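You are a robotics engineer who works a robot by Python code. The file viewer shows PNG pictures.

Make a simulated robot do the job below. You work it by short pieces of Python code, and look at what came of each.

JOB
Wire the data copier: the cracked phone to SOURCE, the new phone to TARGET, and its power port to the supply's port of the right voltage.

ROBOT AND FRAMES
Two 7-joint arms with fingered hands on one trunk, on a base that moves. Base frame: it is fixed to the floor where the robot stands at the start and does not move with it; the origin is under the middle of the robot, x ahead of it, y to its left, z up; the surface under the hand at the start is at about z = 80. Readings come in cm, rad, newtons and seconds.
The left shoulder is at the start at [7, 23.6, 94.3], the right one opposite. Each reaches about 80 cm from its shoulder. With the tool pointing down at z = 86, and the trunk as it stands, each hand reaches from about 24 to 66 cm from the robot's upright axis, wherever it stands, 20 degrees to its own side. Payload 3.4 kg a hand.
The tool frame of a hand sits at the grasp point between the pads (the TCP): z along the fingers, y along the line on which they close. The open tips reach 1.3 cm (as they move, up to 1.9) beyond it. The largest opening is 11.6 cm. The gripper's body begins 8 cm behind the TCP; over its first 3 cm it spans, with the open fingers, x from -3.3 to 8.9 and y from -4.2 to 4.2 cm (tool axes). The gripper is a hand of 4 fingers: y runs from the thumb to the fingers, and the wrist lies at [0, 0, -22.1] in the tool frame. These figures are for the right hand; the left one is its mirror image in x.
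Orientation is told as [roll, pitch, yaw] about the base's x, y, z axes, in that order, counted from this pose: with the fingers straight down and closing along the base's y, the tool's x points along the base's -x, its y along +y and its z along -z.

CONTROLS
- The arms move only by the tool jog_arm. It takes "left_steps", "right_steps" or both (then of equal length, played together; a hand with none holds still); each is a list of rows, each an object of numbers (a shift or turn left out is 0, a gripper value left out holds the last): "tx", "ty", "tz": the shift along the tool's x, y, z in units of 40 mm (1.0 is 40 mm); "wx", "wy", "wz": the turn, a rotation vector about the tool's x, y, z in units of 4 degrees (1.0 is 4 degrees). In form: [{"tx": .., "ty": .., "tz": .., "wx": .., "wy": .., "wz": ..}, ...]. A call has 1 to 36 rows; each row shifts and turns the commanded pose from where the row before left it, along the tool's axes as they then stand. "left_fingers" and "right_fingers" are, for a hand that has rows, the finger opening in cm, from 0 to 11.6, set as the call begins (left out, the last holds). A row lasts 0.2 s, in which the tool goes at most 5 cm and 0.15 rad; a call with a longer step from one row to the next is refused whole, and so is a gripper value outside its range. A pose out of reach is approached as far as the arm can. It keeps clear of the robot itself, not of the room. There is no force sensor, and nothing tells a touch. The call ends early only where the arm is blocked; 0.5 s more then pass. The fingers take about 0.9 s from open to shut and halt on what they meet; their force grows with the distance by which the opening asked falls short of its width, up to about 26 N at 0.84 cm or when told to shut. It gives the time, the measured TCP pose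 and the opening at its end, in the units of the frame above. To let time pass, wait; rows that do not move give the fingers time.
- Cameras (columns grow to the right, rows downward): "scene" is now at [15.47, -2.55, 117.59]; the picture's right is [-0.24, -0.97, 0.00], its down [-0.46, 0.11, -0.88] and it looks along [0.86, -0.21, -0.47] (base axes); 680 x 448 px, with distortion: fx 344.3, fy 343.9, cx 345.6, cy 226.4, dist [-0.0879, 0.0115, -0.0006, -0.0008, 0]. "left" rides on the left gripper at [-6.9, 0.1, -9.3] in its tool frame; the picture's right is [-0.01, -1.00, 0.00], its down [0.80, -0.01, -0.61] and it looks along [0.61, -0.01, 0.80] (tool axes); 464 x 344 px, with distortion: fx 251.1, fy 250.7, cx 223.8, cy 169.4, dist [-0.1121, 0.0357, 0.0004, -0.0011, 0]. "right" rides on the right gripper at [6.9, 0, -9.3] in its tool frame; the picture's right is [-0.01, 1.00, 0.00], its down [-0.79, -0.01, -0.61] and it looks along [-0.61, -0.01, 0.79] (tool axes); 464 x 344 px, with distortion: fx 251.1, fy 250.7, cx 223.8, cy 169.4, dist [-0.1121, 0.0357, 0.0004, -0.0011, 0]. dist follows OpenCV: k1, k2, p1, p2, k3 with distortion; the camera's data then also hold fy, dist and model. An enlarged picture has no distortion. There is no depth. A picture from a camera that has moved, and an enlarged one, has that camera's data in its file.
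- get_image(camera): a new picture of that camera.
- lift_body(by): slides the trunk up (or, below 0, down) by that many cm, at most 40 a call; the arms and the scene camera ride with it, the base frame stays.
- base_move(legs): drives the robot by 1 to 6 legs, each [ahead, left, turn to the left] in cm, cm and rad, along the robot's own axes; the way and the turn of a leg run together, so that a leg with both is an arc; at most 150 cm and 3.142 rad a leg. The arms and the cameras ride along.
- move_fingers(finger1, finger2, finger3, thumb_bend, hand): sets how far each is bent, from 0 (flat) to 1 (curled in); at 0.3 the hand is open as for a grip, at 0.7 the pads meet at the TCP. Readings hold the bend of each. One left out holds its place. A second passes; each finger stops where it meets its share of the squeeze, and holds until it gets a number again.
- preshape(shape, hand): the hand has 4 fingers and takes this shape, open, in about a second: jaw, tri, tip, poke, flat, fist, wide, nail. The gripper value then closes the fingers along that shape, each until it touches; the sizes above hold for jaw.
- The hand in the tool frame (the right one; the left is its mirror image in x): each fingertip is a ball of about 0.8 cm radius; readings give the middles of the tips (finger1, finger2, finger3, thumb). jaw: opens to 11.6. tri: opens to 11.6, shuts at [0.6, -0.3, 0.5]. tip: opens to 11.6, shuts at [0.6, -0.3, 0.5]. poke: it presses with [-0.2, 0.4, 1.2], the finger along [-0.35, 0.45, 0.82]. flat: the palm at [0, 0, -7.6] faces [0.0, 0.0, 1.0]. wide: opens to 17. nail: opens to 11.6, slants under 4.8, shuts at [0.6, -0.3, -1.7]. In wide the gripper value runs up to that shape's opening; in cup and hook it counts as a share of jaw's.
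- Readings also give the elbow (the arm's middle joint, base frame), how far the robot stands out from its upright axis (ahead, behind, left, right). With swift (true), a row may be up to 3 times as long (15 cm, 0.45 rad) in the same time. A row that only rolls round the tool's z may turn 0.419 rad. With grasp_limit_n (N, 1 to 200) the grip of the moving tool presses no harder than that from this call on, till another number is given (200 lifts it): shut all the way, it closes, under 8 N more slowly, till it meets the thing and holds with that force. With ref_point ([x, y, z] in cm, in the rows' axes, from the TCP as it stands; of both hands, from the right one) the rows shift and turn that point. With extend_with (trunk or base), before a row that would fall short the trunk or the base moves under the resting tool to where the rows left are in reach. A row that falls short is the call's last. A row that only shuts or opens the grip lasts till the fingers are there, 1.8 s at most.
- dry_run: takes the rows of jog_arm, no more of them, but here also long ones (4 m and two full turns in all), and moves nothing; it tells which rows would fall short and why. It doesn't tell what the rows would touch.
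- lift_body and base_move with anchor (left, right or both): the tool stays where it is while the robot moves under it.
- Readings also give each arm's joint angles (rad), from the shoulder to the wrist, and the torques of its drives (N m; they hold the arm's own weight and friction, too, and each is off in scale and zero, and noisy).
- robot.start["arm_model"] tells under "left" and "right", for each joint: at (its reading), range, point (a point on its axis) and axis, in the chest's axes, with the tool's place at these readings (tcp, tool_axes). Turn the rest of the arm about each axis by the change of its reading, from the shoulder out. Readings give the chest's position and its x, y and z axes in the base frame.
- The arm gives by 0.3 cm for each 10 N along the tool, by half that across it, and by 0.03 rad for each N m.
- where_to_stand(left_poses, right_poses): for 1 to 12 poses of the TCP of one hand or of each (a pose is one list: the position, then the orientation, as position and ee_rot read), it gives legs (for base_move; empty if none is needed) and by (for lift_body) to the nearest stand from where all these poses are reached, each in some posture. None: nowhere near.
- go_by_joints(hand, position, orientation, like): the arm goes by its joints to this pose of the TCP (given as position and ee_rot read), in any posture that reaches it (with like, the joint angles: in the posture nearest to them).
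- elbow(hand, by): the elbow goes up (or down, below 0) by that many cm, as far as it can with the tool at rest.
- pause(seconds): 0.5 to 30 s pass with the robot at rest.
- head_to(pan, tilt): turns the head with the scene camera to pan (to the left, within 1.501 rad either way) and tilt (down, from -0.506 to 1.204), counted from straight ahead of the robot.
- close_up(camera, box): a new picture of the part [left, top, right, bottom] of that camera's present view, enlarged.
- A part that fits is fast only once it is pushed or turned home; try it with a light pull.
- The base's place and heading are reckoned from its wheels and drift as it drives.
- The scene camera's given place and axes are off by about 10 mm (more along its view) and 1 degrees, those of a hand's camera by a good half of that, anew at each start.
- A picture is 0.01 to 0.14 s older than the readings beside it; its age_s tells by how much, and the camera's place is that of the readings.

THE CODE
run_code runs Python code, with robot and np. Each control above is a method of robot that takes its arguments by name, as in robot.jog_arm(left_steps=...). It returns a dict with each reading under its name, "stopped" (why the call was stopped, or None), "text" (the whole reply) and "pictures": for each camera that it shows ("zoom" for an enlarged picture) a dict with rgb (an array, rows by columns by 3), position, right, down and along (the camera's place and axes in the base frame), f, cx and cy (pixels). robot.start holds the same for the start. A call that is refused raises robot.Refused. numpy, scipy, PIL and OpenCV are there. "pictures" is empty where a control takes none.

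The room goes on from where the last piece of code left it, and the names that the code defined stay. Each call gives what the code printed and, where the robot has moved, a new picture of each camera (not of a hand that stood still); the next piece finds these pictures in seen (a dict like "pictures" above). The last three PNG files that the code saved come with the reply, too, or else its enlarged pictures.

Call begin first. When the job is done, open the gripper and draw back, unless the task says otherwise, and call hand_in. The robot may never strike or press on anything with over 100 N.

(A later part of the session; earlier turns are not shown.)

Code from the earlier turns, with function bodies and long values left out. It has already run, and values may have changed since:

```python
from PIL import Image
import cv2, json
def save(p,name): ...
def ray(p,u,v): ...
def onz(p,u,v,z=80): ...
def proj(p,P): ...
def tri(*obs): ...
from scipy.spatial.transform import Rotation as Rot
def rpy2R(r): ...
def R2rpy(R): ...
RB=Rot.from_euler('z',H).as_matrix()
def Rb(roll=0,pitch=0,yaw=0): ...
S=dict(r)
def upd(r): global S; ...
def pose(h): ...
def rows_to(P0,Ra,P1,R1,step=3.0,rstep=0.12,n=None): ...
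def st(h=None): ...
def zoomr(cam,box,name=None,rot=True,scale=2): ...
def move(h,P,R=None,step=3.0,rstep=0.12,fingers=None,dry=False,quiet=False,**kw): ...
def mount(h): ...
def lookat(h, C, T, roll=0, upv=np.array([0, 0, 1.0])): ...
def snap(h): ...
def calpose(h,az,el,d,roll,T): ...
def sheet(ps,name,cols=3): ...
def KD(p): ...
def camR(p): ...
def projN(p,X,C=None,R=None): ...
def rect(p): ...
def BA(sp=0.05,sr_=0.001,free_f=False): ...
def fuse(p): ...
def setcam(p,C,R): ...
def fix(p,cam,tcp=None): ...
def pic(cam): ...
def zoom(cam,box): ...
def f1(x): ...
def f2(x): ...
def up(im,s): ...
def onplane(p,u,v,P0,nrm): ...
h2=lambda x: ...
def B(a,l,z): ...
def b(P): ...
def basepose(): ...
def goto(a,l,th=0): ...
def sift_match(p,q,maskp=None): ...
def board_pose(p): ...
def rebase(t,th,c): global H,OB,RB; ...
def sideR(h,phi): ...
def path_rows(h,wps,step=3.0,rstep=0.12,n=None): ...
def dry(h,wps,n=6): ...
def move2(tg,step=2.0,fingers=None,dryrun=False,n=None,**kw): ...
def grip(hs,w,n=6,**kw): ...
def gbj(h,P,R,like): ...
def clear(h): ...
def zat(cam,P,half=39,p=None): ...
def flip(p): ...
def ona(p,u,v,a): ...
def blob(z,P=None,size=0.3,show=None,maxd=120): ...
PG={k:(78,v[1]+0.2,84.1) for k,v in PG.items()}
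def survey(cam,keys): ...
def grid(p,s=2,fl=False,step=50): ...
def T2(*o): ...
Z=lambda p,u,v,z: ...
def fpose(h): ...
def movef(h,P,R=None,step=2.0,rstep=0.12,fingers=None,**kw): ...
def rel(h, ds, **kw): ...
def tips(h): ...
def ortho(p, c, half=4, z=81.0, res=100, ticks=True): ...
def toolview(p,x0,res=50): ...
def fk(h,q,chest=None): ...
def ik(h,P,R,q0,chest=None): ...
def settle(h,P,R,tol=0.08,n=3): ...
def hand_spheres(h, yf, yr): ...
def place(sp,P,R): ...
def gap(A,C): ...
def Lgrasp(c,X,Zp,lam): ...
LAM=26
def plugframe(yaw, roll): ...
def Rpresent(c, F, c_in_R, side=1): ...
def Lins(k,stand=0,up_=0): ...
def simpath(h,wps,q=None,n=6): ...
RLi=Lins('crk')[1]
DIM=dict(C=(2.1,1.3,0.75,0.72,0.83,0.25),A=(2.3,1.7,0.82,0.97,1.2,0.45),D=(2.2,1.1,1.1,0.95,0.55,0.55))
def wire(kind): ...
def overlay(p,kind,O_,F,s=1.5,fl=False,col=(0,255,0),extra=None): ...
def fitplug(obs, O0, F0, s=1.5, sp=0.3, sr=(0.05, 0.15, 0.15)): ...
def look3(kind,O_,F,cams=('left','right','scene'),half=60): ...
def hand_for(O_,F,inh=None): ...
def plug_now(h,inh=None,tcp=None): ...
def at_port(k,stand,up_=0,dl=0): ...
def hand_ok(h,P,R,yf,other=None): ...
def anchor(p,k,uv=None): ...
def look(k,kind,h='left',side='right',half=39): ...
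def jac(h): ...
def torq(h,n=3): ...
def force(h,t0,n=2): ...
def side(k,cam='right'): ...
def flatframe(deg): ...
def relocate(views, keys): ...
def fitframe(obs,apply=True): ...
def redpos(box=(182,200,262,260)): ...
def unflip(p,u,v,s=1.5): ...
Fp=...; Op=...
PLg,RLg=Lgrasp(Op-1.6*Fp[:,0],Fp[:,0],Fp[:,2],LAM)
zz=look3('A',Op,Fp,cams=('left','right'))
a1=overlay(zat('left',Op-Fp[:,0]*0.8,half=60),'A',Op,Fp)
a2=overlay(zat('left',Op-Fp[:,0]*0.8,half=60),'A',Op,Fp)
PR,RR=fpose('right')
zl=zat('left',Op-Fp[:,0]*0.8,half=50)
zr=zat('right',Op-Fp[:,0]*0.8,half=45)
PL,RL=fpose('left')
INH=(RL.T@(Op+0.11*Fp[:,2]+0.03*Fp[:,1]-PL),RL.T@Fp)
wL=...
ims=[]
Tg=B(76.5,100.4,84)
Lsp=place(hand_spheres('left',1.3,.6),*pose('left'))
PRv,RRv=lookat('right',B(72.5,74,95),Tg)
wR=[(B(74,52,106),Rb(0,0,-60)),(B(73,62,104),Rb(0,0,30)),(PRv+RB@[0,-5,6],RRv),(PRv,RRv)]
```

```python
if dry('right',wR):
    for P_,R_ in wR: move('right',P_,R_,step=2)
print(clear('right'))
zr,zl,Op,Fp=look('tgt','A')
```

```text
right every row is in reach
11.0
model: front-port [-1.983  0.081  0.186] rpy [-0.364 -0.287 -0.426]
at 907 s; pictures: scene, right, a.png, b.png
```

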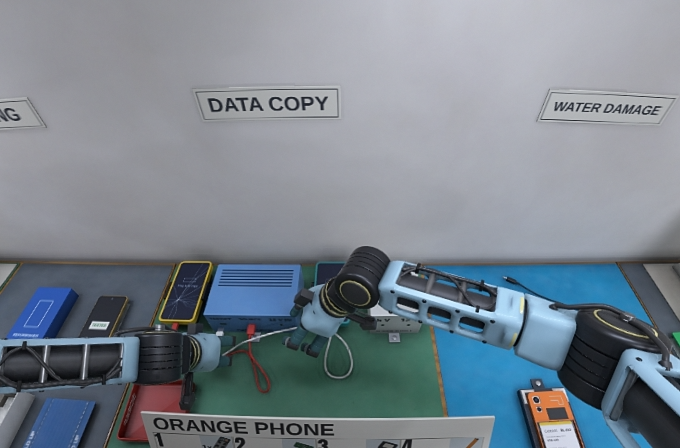

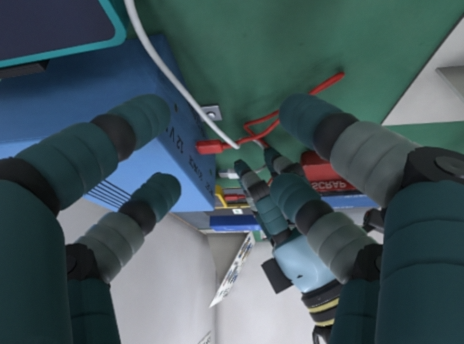

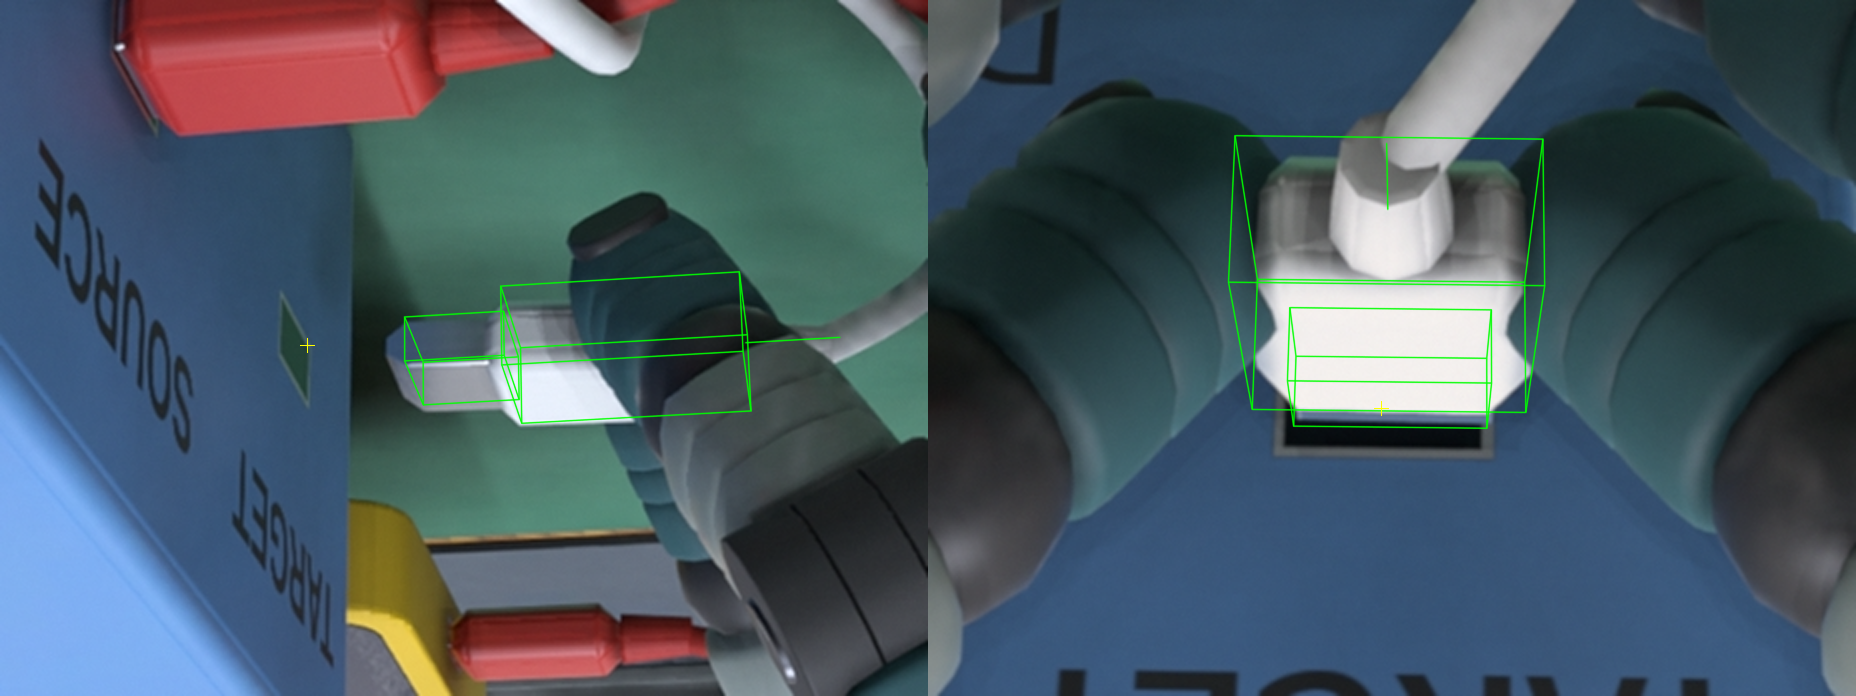

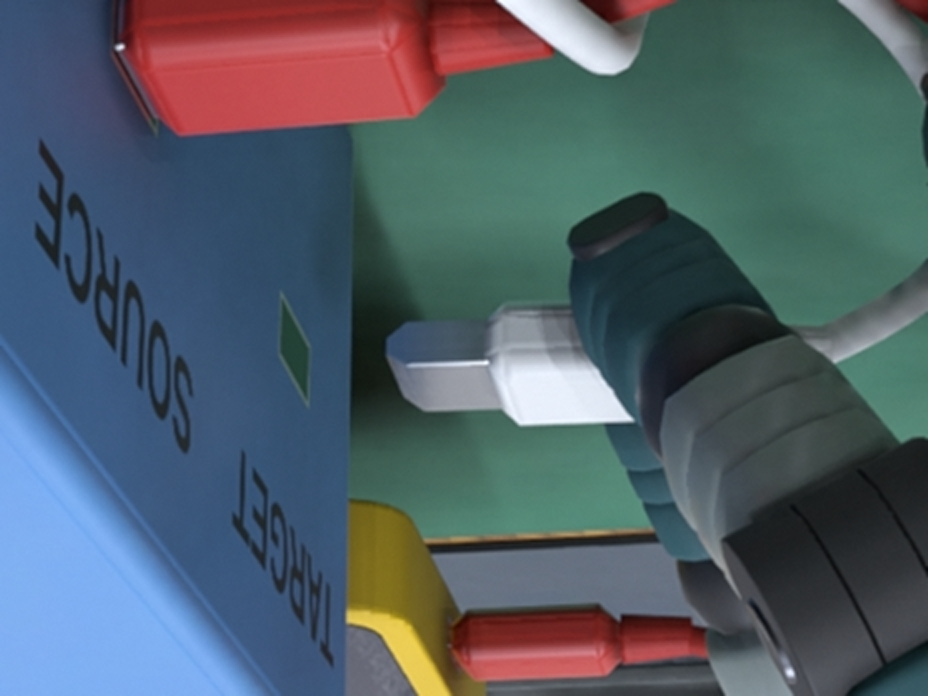

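```python
X,e=tri((zr,h2(294),h2(349)),(zl,h2(456.5),h2(405)));print(b(X),e)
PG['tgt']=tuple((b(X)*0.7+np.array(PG['tgt'])*0.3))
za=anchor(zr,'tgt',(h2(294),h2(349)));la=anchor(zl,'tgt',(h2(456.5),h2(405)))
O1,F1=fitplug([(za,(.95,0,0),395,368),(za,(0,0,0),496,365),(za,(0,-.6,.225),488,362),(za,(.75,-.6,.225),408,364),(la,(.75,0,.225),465,420),(la,(-2.25,0,0),464,218),(la,(-3.2,0,0),462,160)],Op,Fp,s=2,sr=(0.01,0.1,0.1))
print('front-port',b(O1)-PG['tgt'],Rot.from_matrix(RB.T@F1).as_euler('xyz',degrees=True))
PLc,RLc=zl['tcp'];PLc=PLc+la['shift'];INH=(RLc.T@(O1-PLc),RLc.T@F1);print(INH)
P,R=at_port('tgt',1.7);movef('left',P,R,step=0.3);settle('left',P,R,n=2)
P,R=at_port('tgt',1.2);movef('left',P,R,step=0.2);settle('left',P,R,n=1,tol=0.06)
zr,zl,Op,Fp=look('tgt','A');print(clear('left'))
```

```text
[ 78.055 100.457  84.005] [0.04, 0.04]
right anchor shift [-0.047 -0.004 -0.032]
left anchor shift [0.009 0.003 0.029]
fit shift [0.115 0.022 0.026] turn [ 0.042  0.927 -0.064] res cm [ 0.02 -0.01 -0.01 -0.02 -0.01  0.    0.    0.02 -0.    0.   -0.    0.02
  0.   -0.02]
front-port [-1.962  0.084  0.229] [-0.322  0.639 -0.495]
(array([ 3.322, -0.074,  1.096]), array([[ 0.89 ,  0.002,  0.455],
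       [-0.001, -1.   ,  0.006],
       [ 0.455, -0.005, -0.89 ]]))
left err [-0.062  0.066 -0.068] [-0.167 -0.165  0.125]
left err [-0.12   0.064  0.098] [-0.195 -0.34   0.091]
model: front-port [-1.35   0.076  0.11 ] rpy [-0.275 -0.348  0.063]
8.3
at 914 s; pictures: scene, left, a.png, b.png
```

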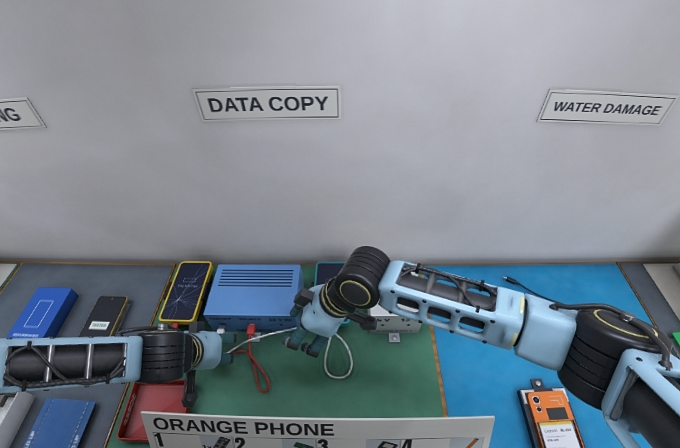

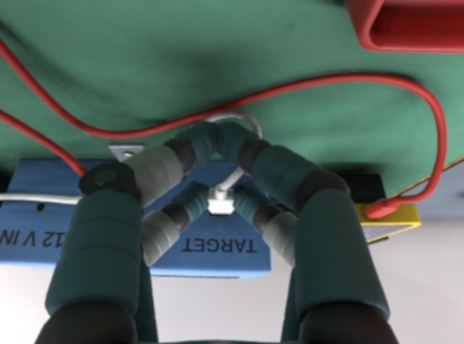

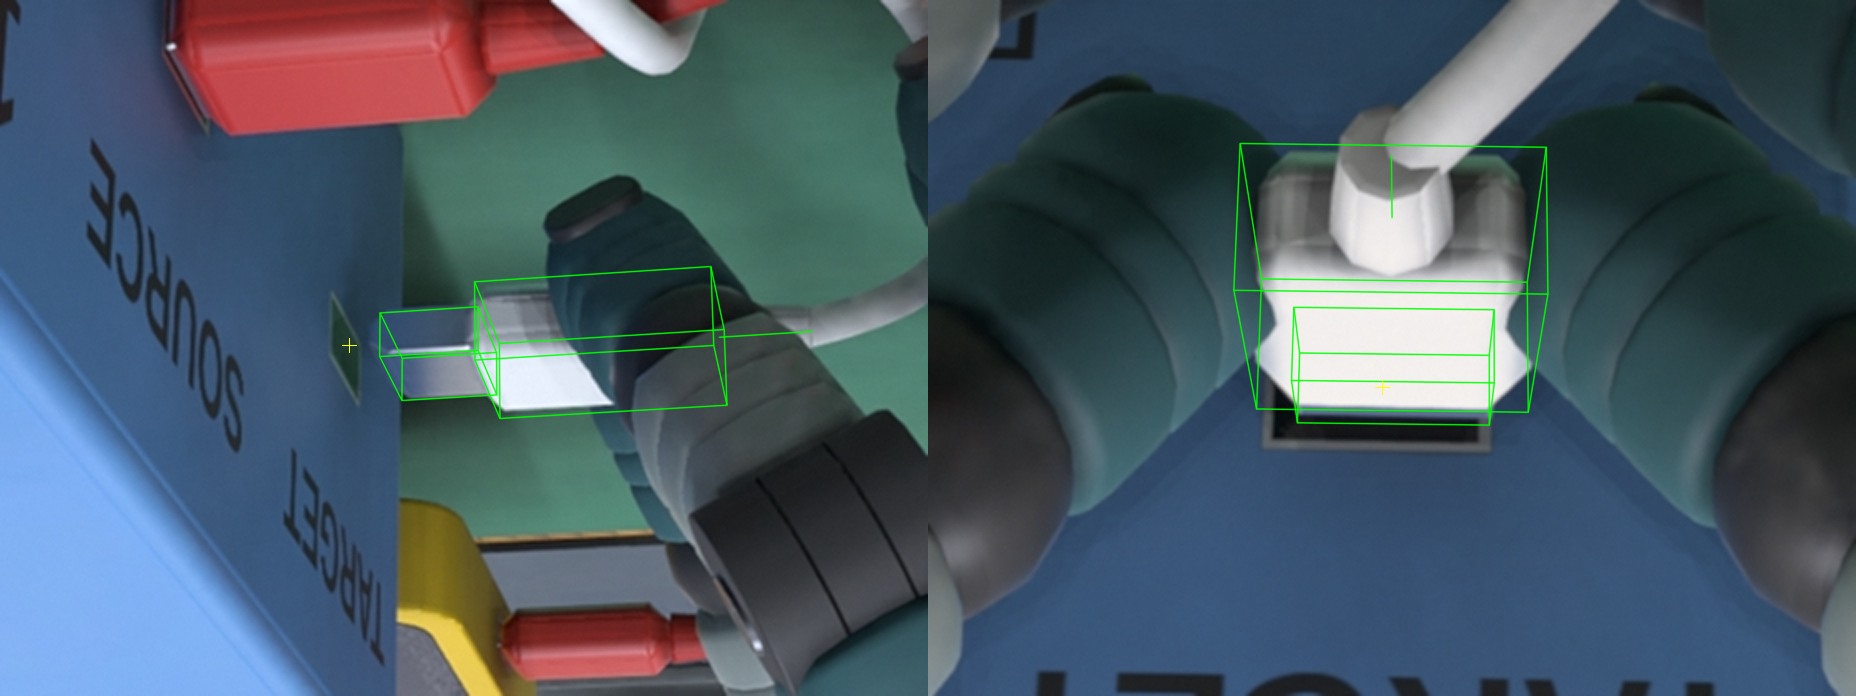

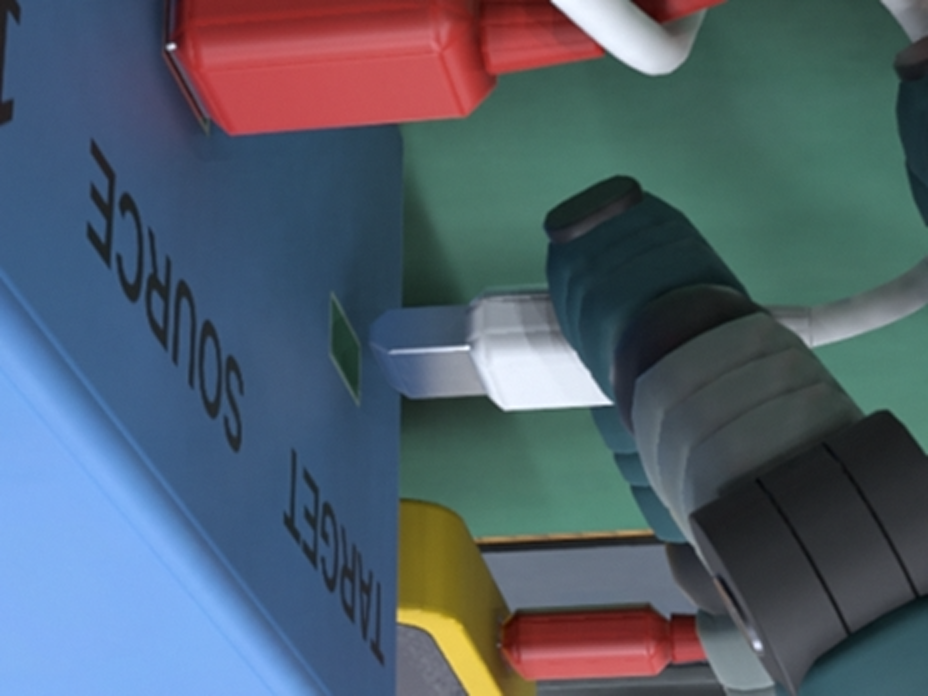

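```python
t0=torq('left',3)
rel('left',[(0.03,-0.09,-0.02)])
print(force('left',t0))
look('tgt','A')
import inspect
```

```text
push N [ 0.3 -0.1  0.2] dtau [ 0.23 -0.06  0.2  -0.02 -0.03  0.02 -0.02]
[ 0.261 -0.088  0.202]
model: front-port [-1.195  0.018  0.025] rpy [-0.286 -0.287  0.067]
at 917 s; pictures: scene, a.png, b.png
```

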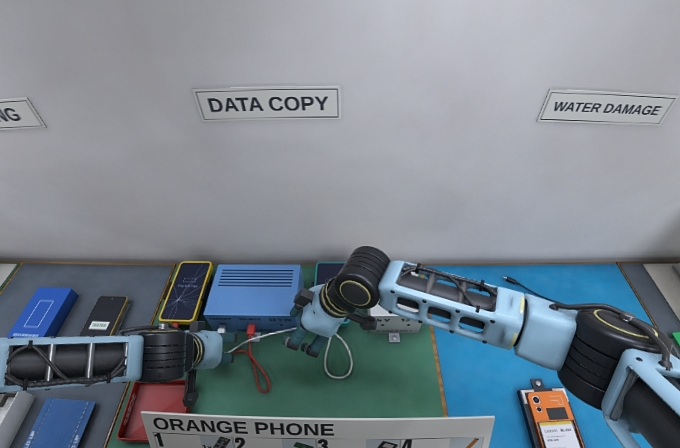

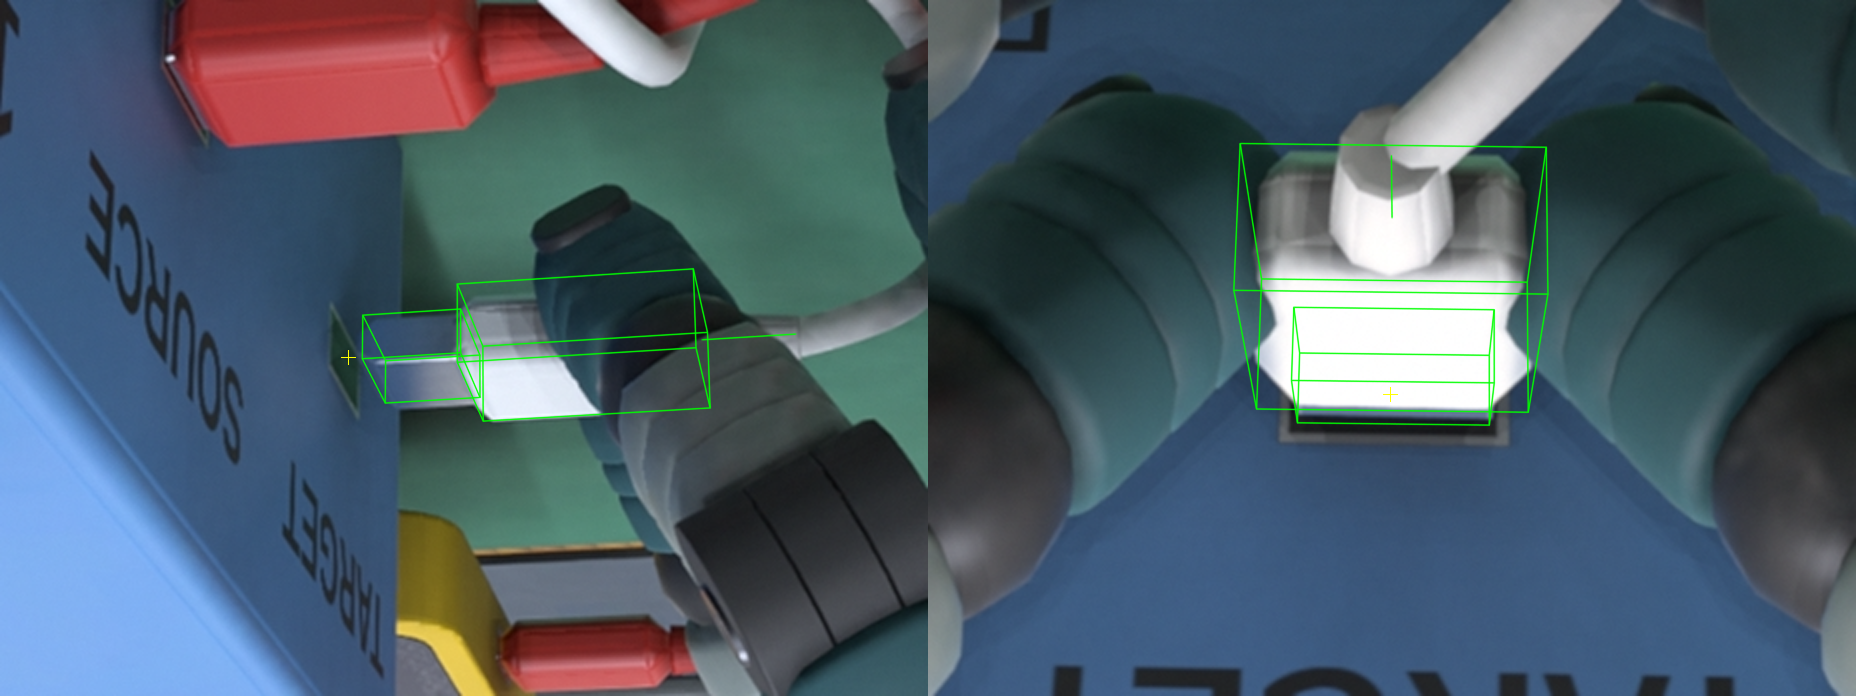

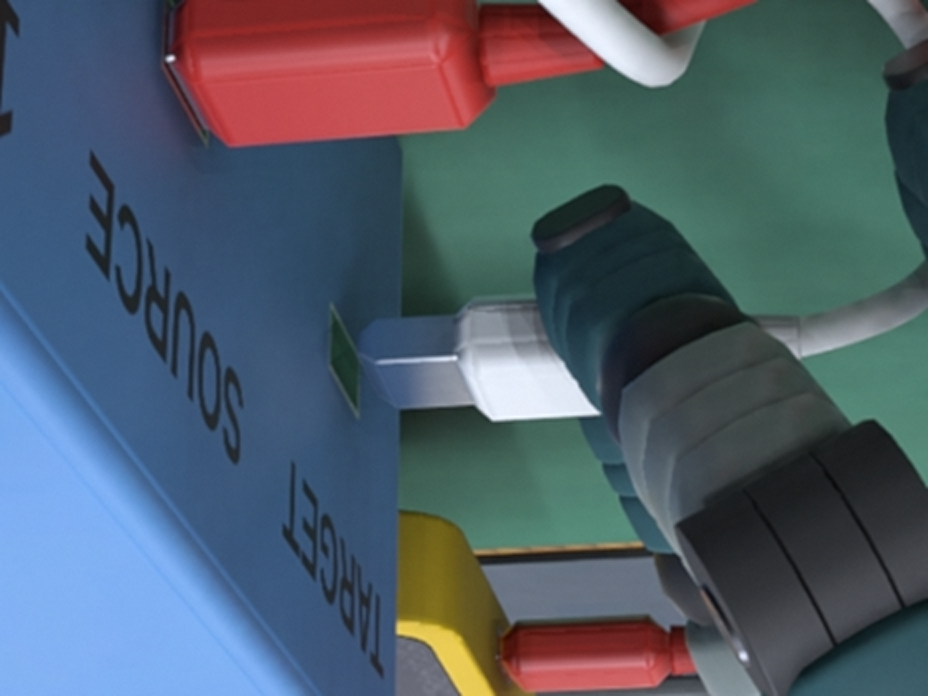

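```python
t0=torq('left',3)
for i in range(3):
    rel('left',[(0.22,0,0)])
    f=force('left',t0)
    print(b(plug_now('left')[0])-PG['tgt'])
    if f[0]>8: break
look('tgt','A');
```

```text
push N [ 1.  -0.3 -0.3] dtau [ 0.35 -0.5   0.53 -0.16 -0.05 -0.02  0.02]
[-0.871 -0.132  0.05 ]
push N [ 3.1  0.4 -0.8] dtau [ 1.    0.    1.14 -0.93 -0.34 -0.09  0.07]
[-0.757 -0.026 -0.005]
push N [ 4.9  0.1 -0.5] dtau [ 2.04 -0.21  1.85 -1.16 -0.63  0.01  0.03]
[-0.697 -0.033  0.09 ]
model: front-port [-0.697 -0.032  0.09 ] rpy [-0.318 -0.287  0.05 ]
at 924 s; pictures: scene, left, a.png, b.png
```

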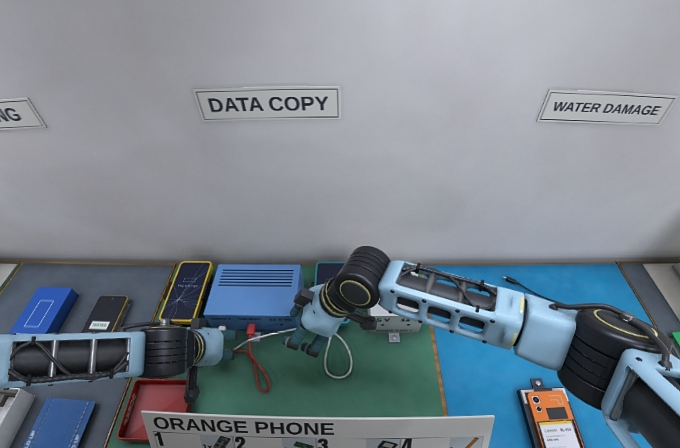

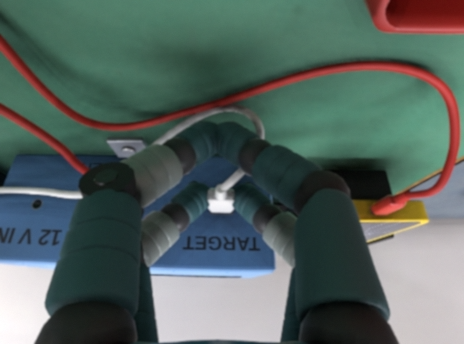

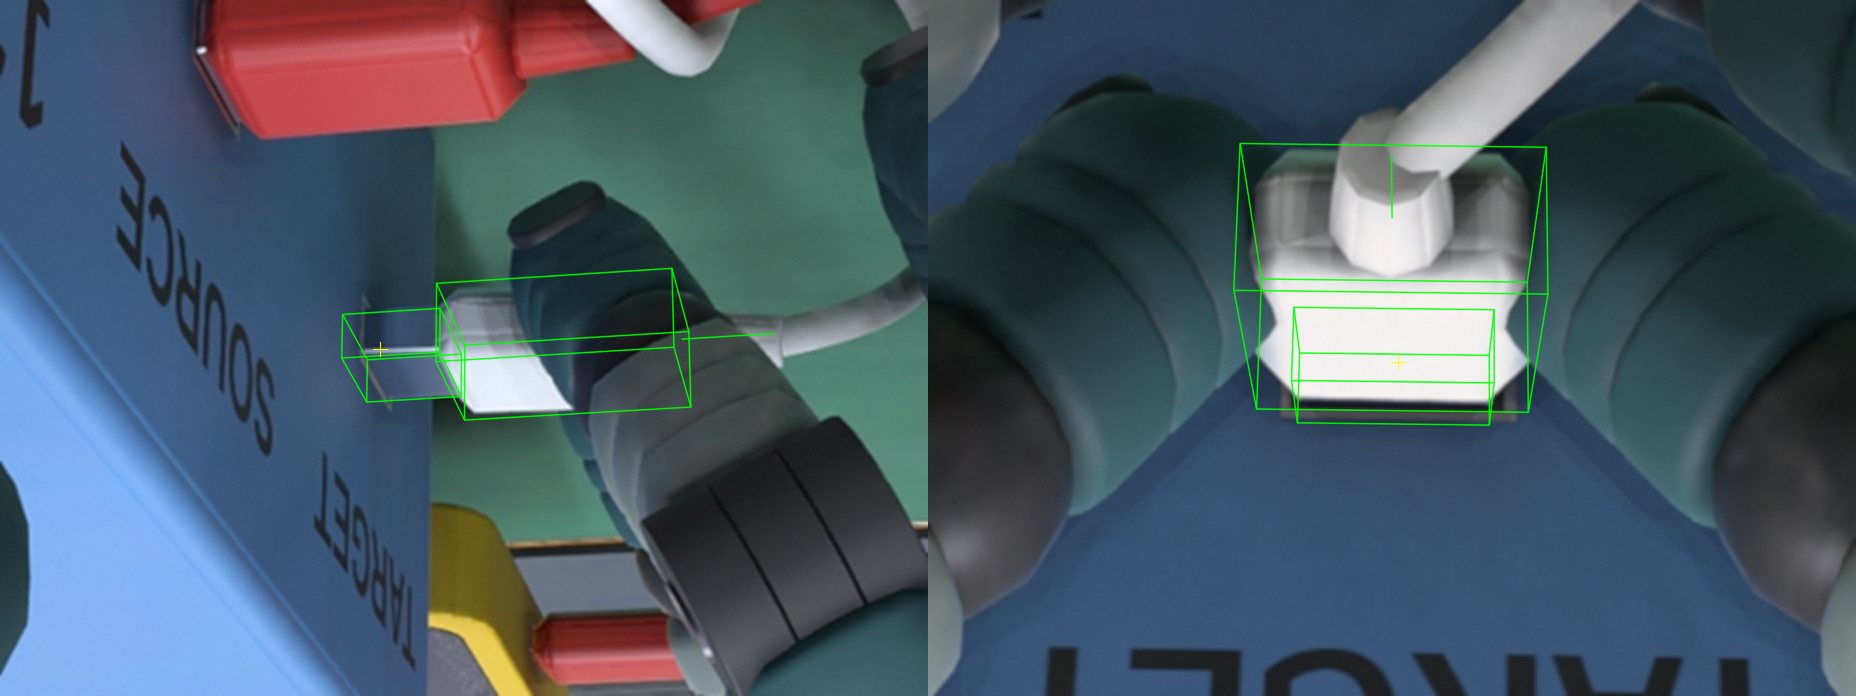

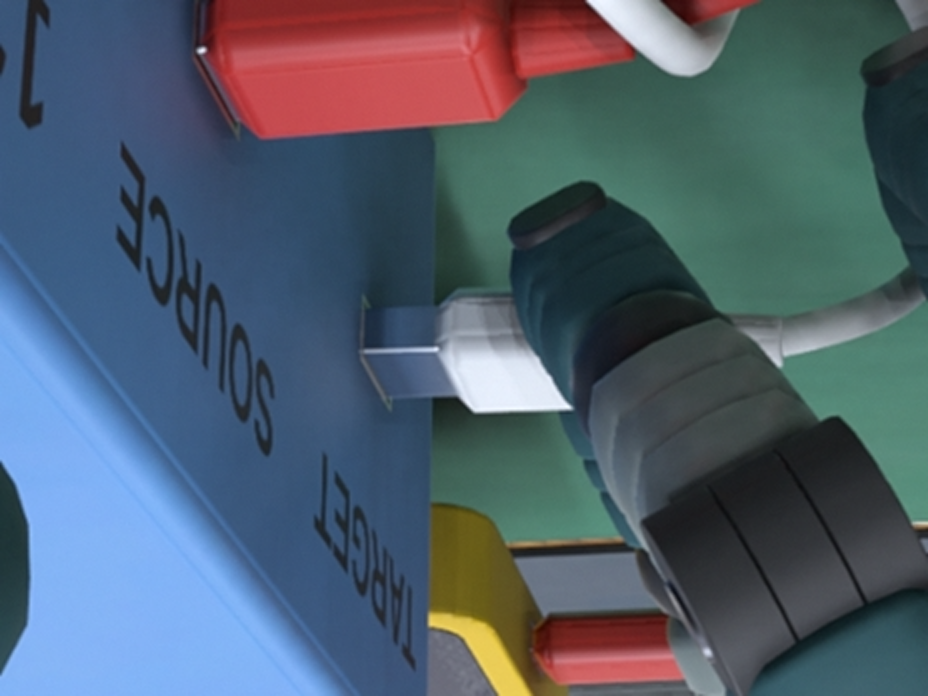

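```python
for i in range(5):
    rel('left',[(0.22,0,-0.015)])
    f=force('left',t0)
    print(b(plug_now('left')[0])-PG['tgt'])
    if f[0]>13.5: break
look('tgt','A');
```

```text
push N [ 8.2 -0.2 -2.7] dtau [ 2.34 -0.34  2.8  -1.92 -0.99  0.1   0.04]
[-0.508  0.024  0.043]
push N [10.6 -0.  -3.6] dtau [ 3.16 -0.35  3.22 -2.59 -1.32  0.08  0.04]
[-0.503 -0.048  0.07 ]
push N [12.8 -0.6 -3.1] dtau [ 4.08 -0.64  4.36 -2.74 -1.75  0.2   0.01]
[-0.33  -0.046 -0.074]
push N [10.1 -0.6 -2.8] dtau [ 3.37 -0.82  3.27 -2.18 -1.24  0.18  0.02]
[-0.025 -0.014  0.02 ]
push N [10.7 -0.4 -1.2] dtau [ 3.74 -0.41  4.37 -2.23 -1.55  0.19  0.02]
[ 0.076  0.002 -0.047]
model: front-port [ 0.076  0.002 -0.052] rpy [-0.263 -0.212  0.217]
at 933 s; pictures: scene, left, a.png, b.png
```

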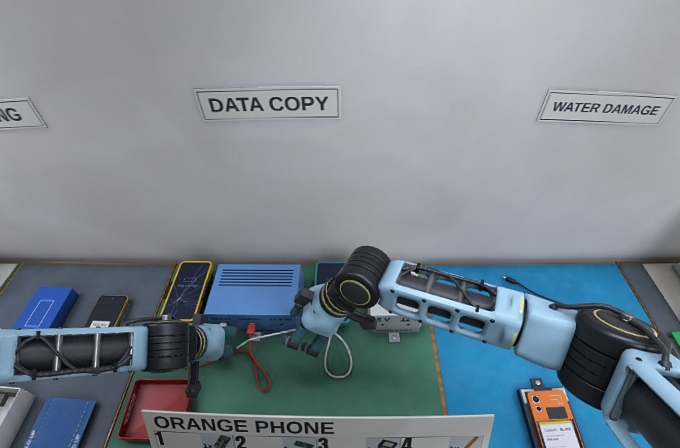

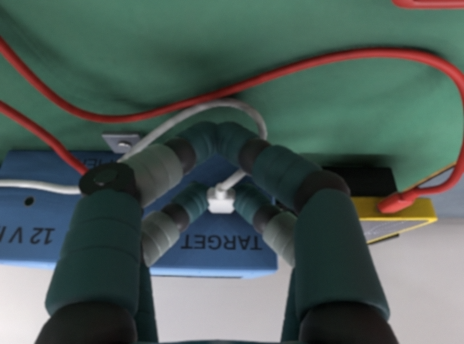

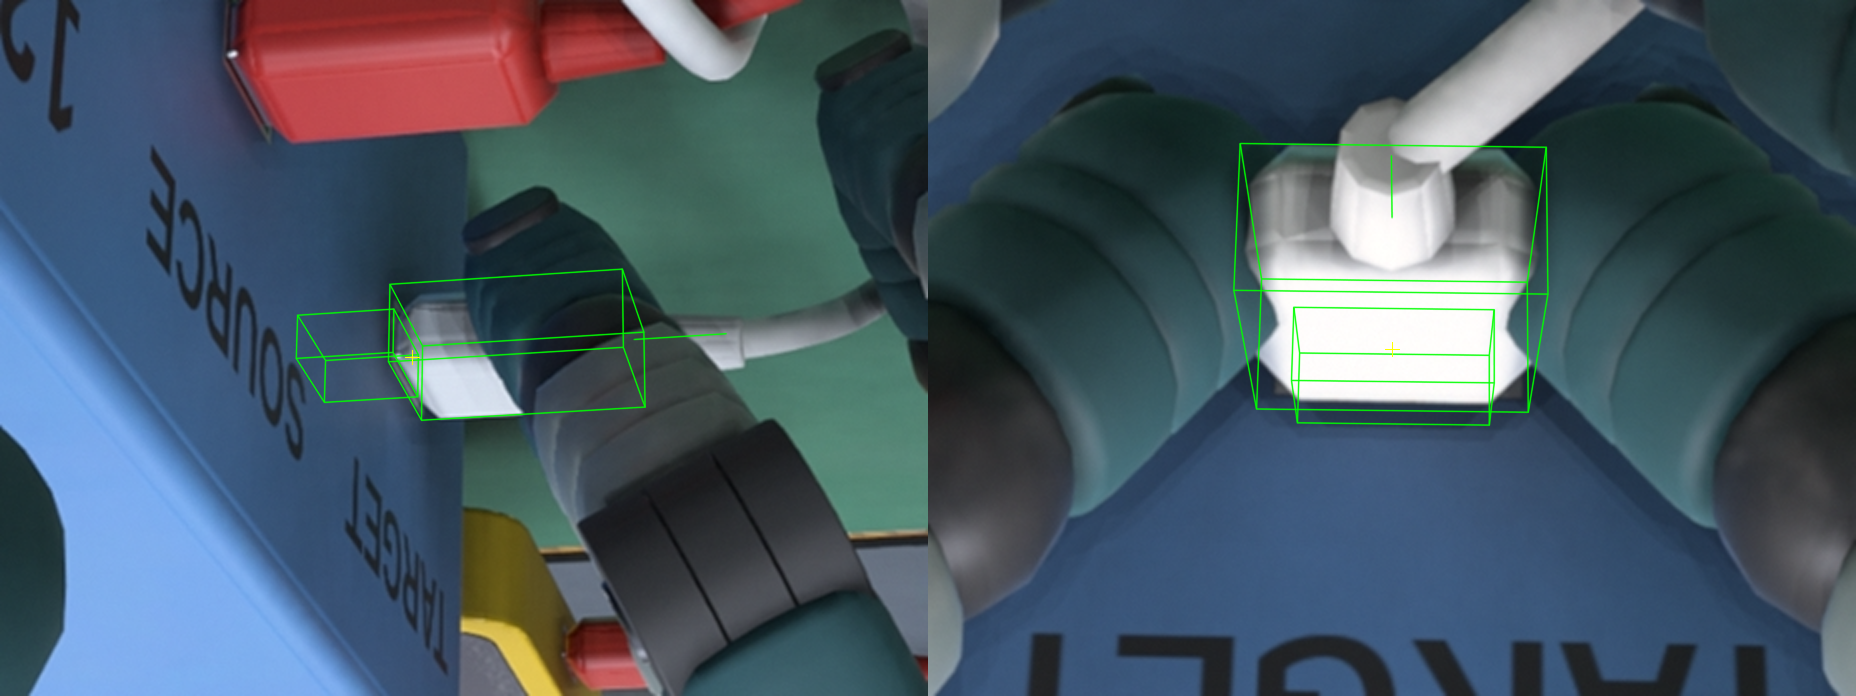

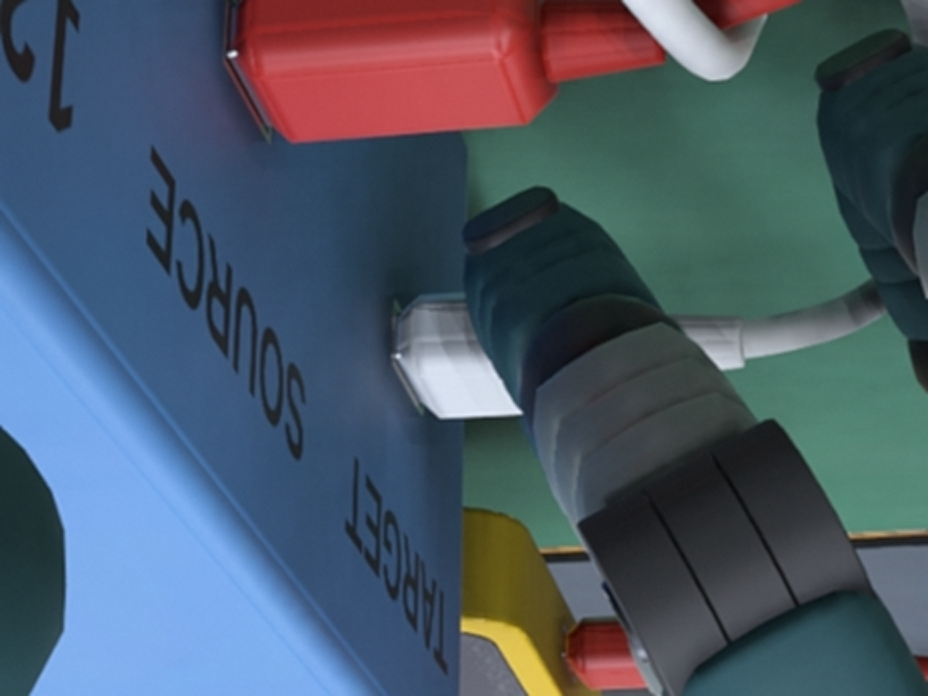

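```python
ims=[]
ims.append(side('tgt')['rgb'])
rel('left',[(0.18,0,0)]);f=force('left',t0);print(b(plug_now('left')[0])-PG['tgt'])
ims.append(side('tgt')['rgb'])
for i in range(5):
    d=-min(0.25,max(0.08,(f[0]+3)/25))
    rel('left',[(d,0,0.01)]);f=force('left',t0);print(d,b(plug_now('left')[0])-PG['tgt'])
    if f[0]<-2: break
ims.append(side('tgt')['rgb'])
sheet([up(i[100:260,130:330],3) for i in ims],'a.png',3)
```

```text
push N [13.7 -0.3 -2.3] dtau [ 4.82 -0.49  4.96 -3.02 -1.86  0.23  0.  ]
[ 0.106  0.006 -0.06 ]
push N [10.5  1.3 -0.8] dtau [ 4.28  0.45  3.87 -2.97 -1.41 -0.12  0.08]
-0.25 [ 0.07   0.021 -0.015]
push N [4.5 1.6 0.7] dtau [ 2.11  0.76  1.96 -1.62 -0.68 -0.27  0.11]
-0.25 [ 0.026  0.003 -0.033]
push N [2.1 0.5 2.2] dtau [ 1.56  0.23  1.79 -0.51 -0.45 -0.07  0.  ]
-0.25 [0.043 0.004 0.088]
push N [-1.3  1.5  2.3] dtau [ 0.7   0.65 -0.06 -0.3   0.17 -0.34  0.06]
-0.20560761222746435 [0.005 0.023 0.059]
push N [-2.2  0.5  1.1] dtau [-0.46  0.31 -0.43  0.29  0.31 -0.13  0.06]
-0.08 [-0.004  0.011  0.049]
at 942 s; pictures: scene, a.png
```

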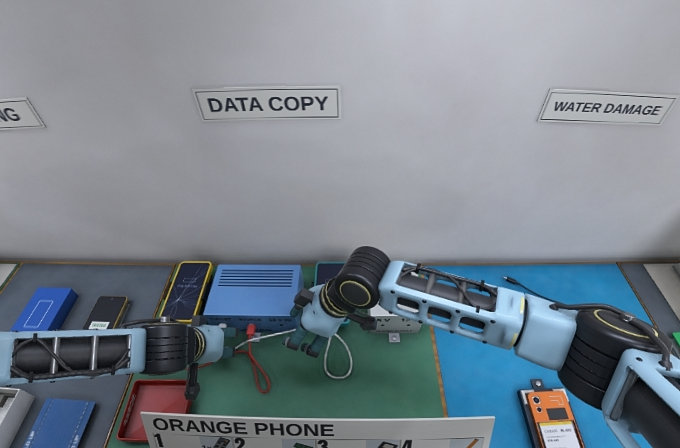

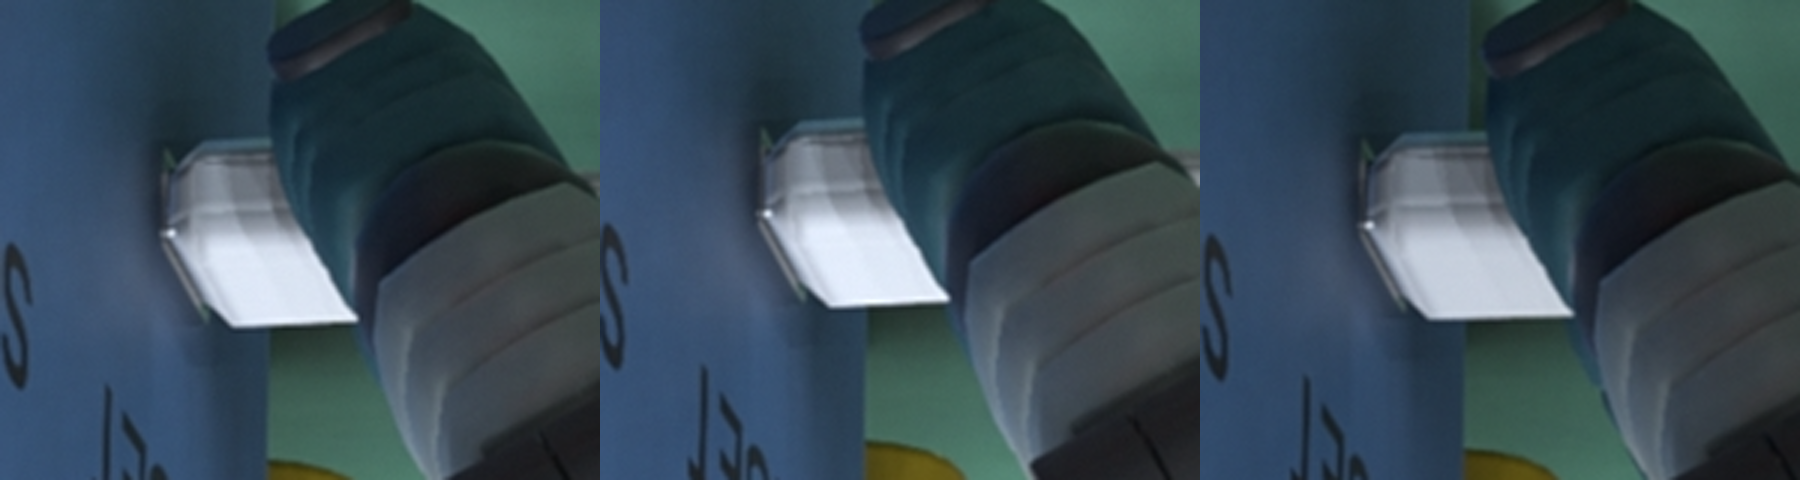

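```python
rel('left',[(0.14,0,-0.02)]);f=force('left',t0)
grip('left',2.8)
z1=side('tgt')
rel('left',[(-0.1,0,0.6)]*3)
z2=pic('left')
rel('left',[(-0.2,0,1.5)]*3)
z3=side('tgt')
sheet([z1['rgb'],z2['rgb'],z3['rgb'],pic('right')['rgb']],'a.png',4)
st()
```

```text
push N [-0.7 -0.   1.6] dtau [ 0.45 -0.07  0.21  0.24  0.08  0.    0.03]
left width 2.7 [[-1.84, 2.12, 0.44], [1.88, 2.15, 0.58], [1.91, -2.13, 0.37], [-1.94, -2.23, 0.53]] [0.61, 0.6, 0.61, 0.61]
left bench [ 73.468 100.427  89.7  ] rpy [   0.688   27.387 -179.661] w 2.7 q [ 1.356  1.173 -2.046  2.098  0.564 -0.876 -0.183] elbow [ 48.236 121.785 125.78 ]
right bench [73.838 82.9   90.79 ] rpy [  0.172 -30.424  82.191] w 4.0 q [ 0.929  0.302 -1.398  1.497  1.127 -0.979 -1.892] elbow [ 57.9    44.679 113.82 ]
base [29.102 73.732] 0.008 chest z 129.82 t 947.1
at 947 s; pictures: scene, left, a.png
```

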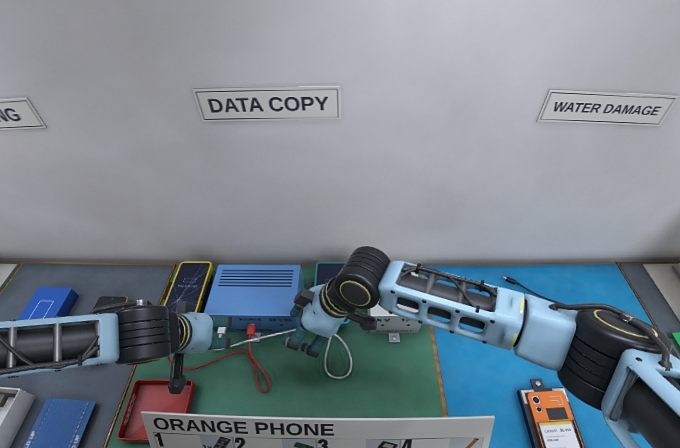

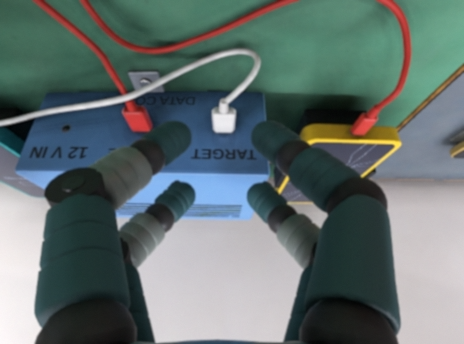

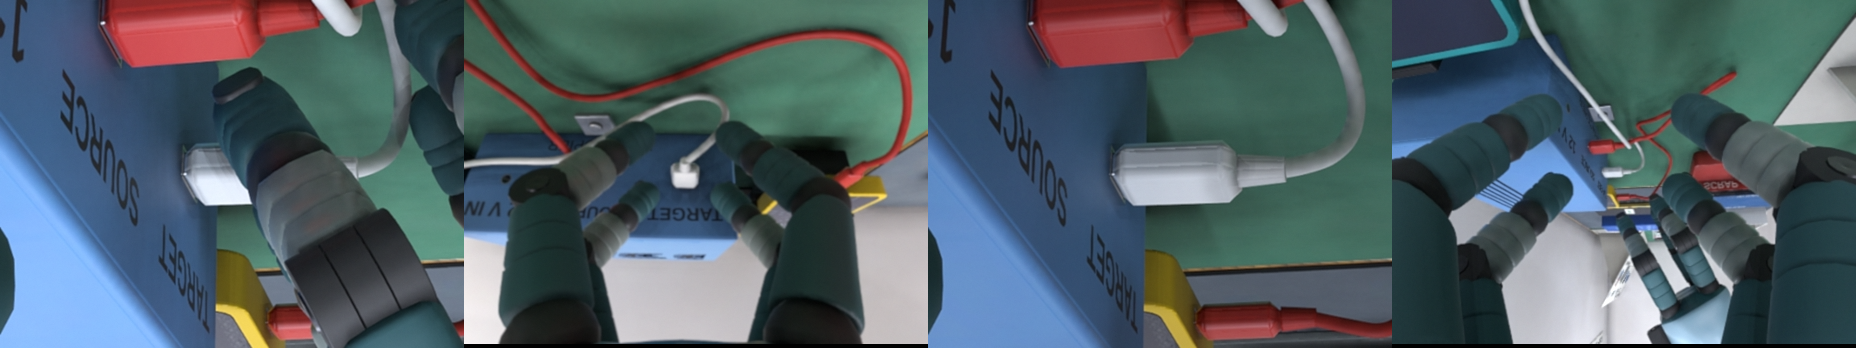

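```python
zr0=pic('right')
move('left',B(72,102,100))
zl=pic('left')
move('right',B(72,80,100))
zr=pic('right')
move('left',B(72,106,112),RLi)
move('right',B(70,74,108))
st()
ps=pic('scene')
zs=zat('scene',B(75,85,83),half=70)
sheet([up(flip(zl['rgb']),2),up(flip(zr['rgb']),2)],'a.png',2)
Image.fromarray(up(zs['rgb'],2)).save('b.png')
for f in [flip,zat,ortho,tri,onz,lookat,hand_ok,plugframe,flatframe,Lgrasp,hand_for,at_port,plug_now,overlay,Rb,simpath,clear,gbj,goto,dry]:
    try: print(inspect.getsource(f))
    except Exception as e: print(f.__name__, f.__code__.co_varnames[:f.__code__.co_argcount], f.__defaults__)
print(DIM)
```

```text
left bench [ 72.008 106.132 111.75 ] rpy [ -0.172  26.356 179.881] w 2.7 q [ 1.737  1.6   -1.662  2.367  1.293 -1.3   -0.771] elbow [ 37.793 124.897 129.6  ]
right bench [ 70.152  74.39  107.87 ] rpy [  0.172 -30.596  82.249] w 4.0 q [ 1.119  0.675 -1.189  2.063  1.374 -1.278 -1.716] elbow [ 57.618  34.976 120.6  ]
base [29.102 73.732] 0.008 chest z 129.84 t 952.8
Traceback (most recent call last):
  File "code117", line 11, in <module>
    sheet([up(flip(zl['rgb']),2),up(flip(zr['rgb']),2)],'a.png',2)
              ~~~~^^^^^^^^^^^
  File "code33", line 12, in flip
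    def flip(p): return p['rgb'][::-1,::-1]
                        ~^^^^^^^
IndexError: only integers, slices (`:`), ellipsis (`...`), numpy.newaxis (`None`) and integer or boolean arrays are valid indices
at 953 s; pictures: scene, right, left, 1657_zoom.png
```

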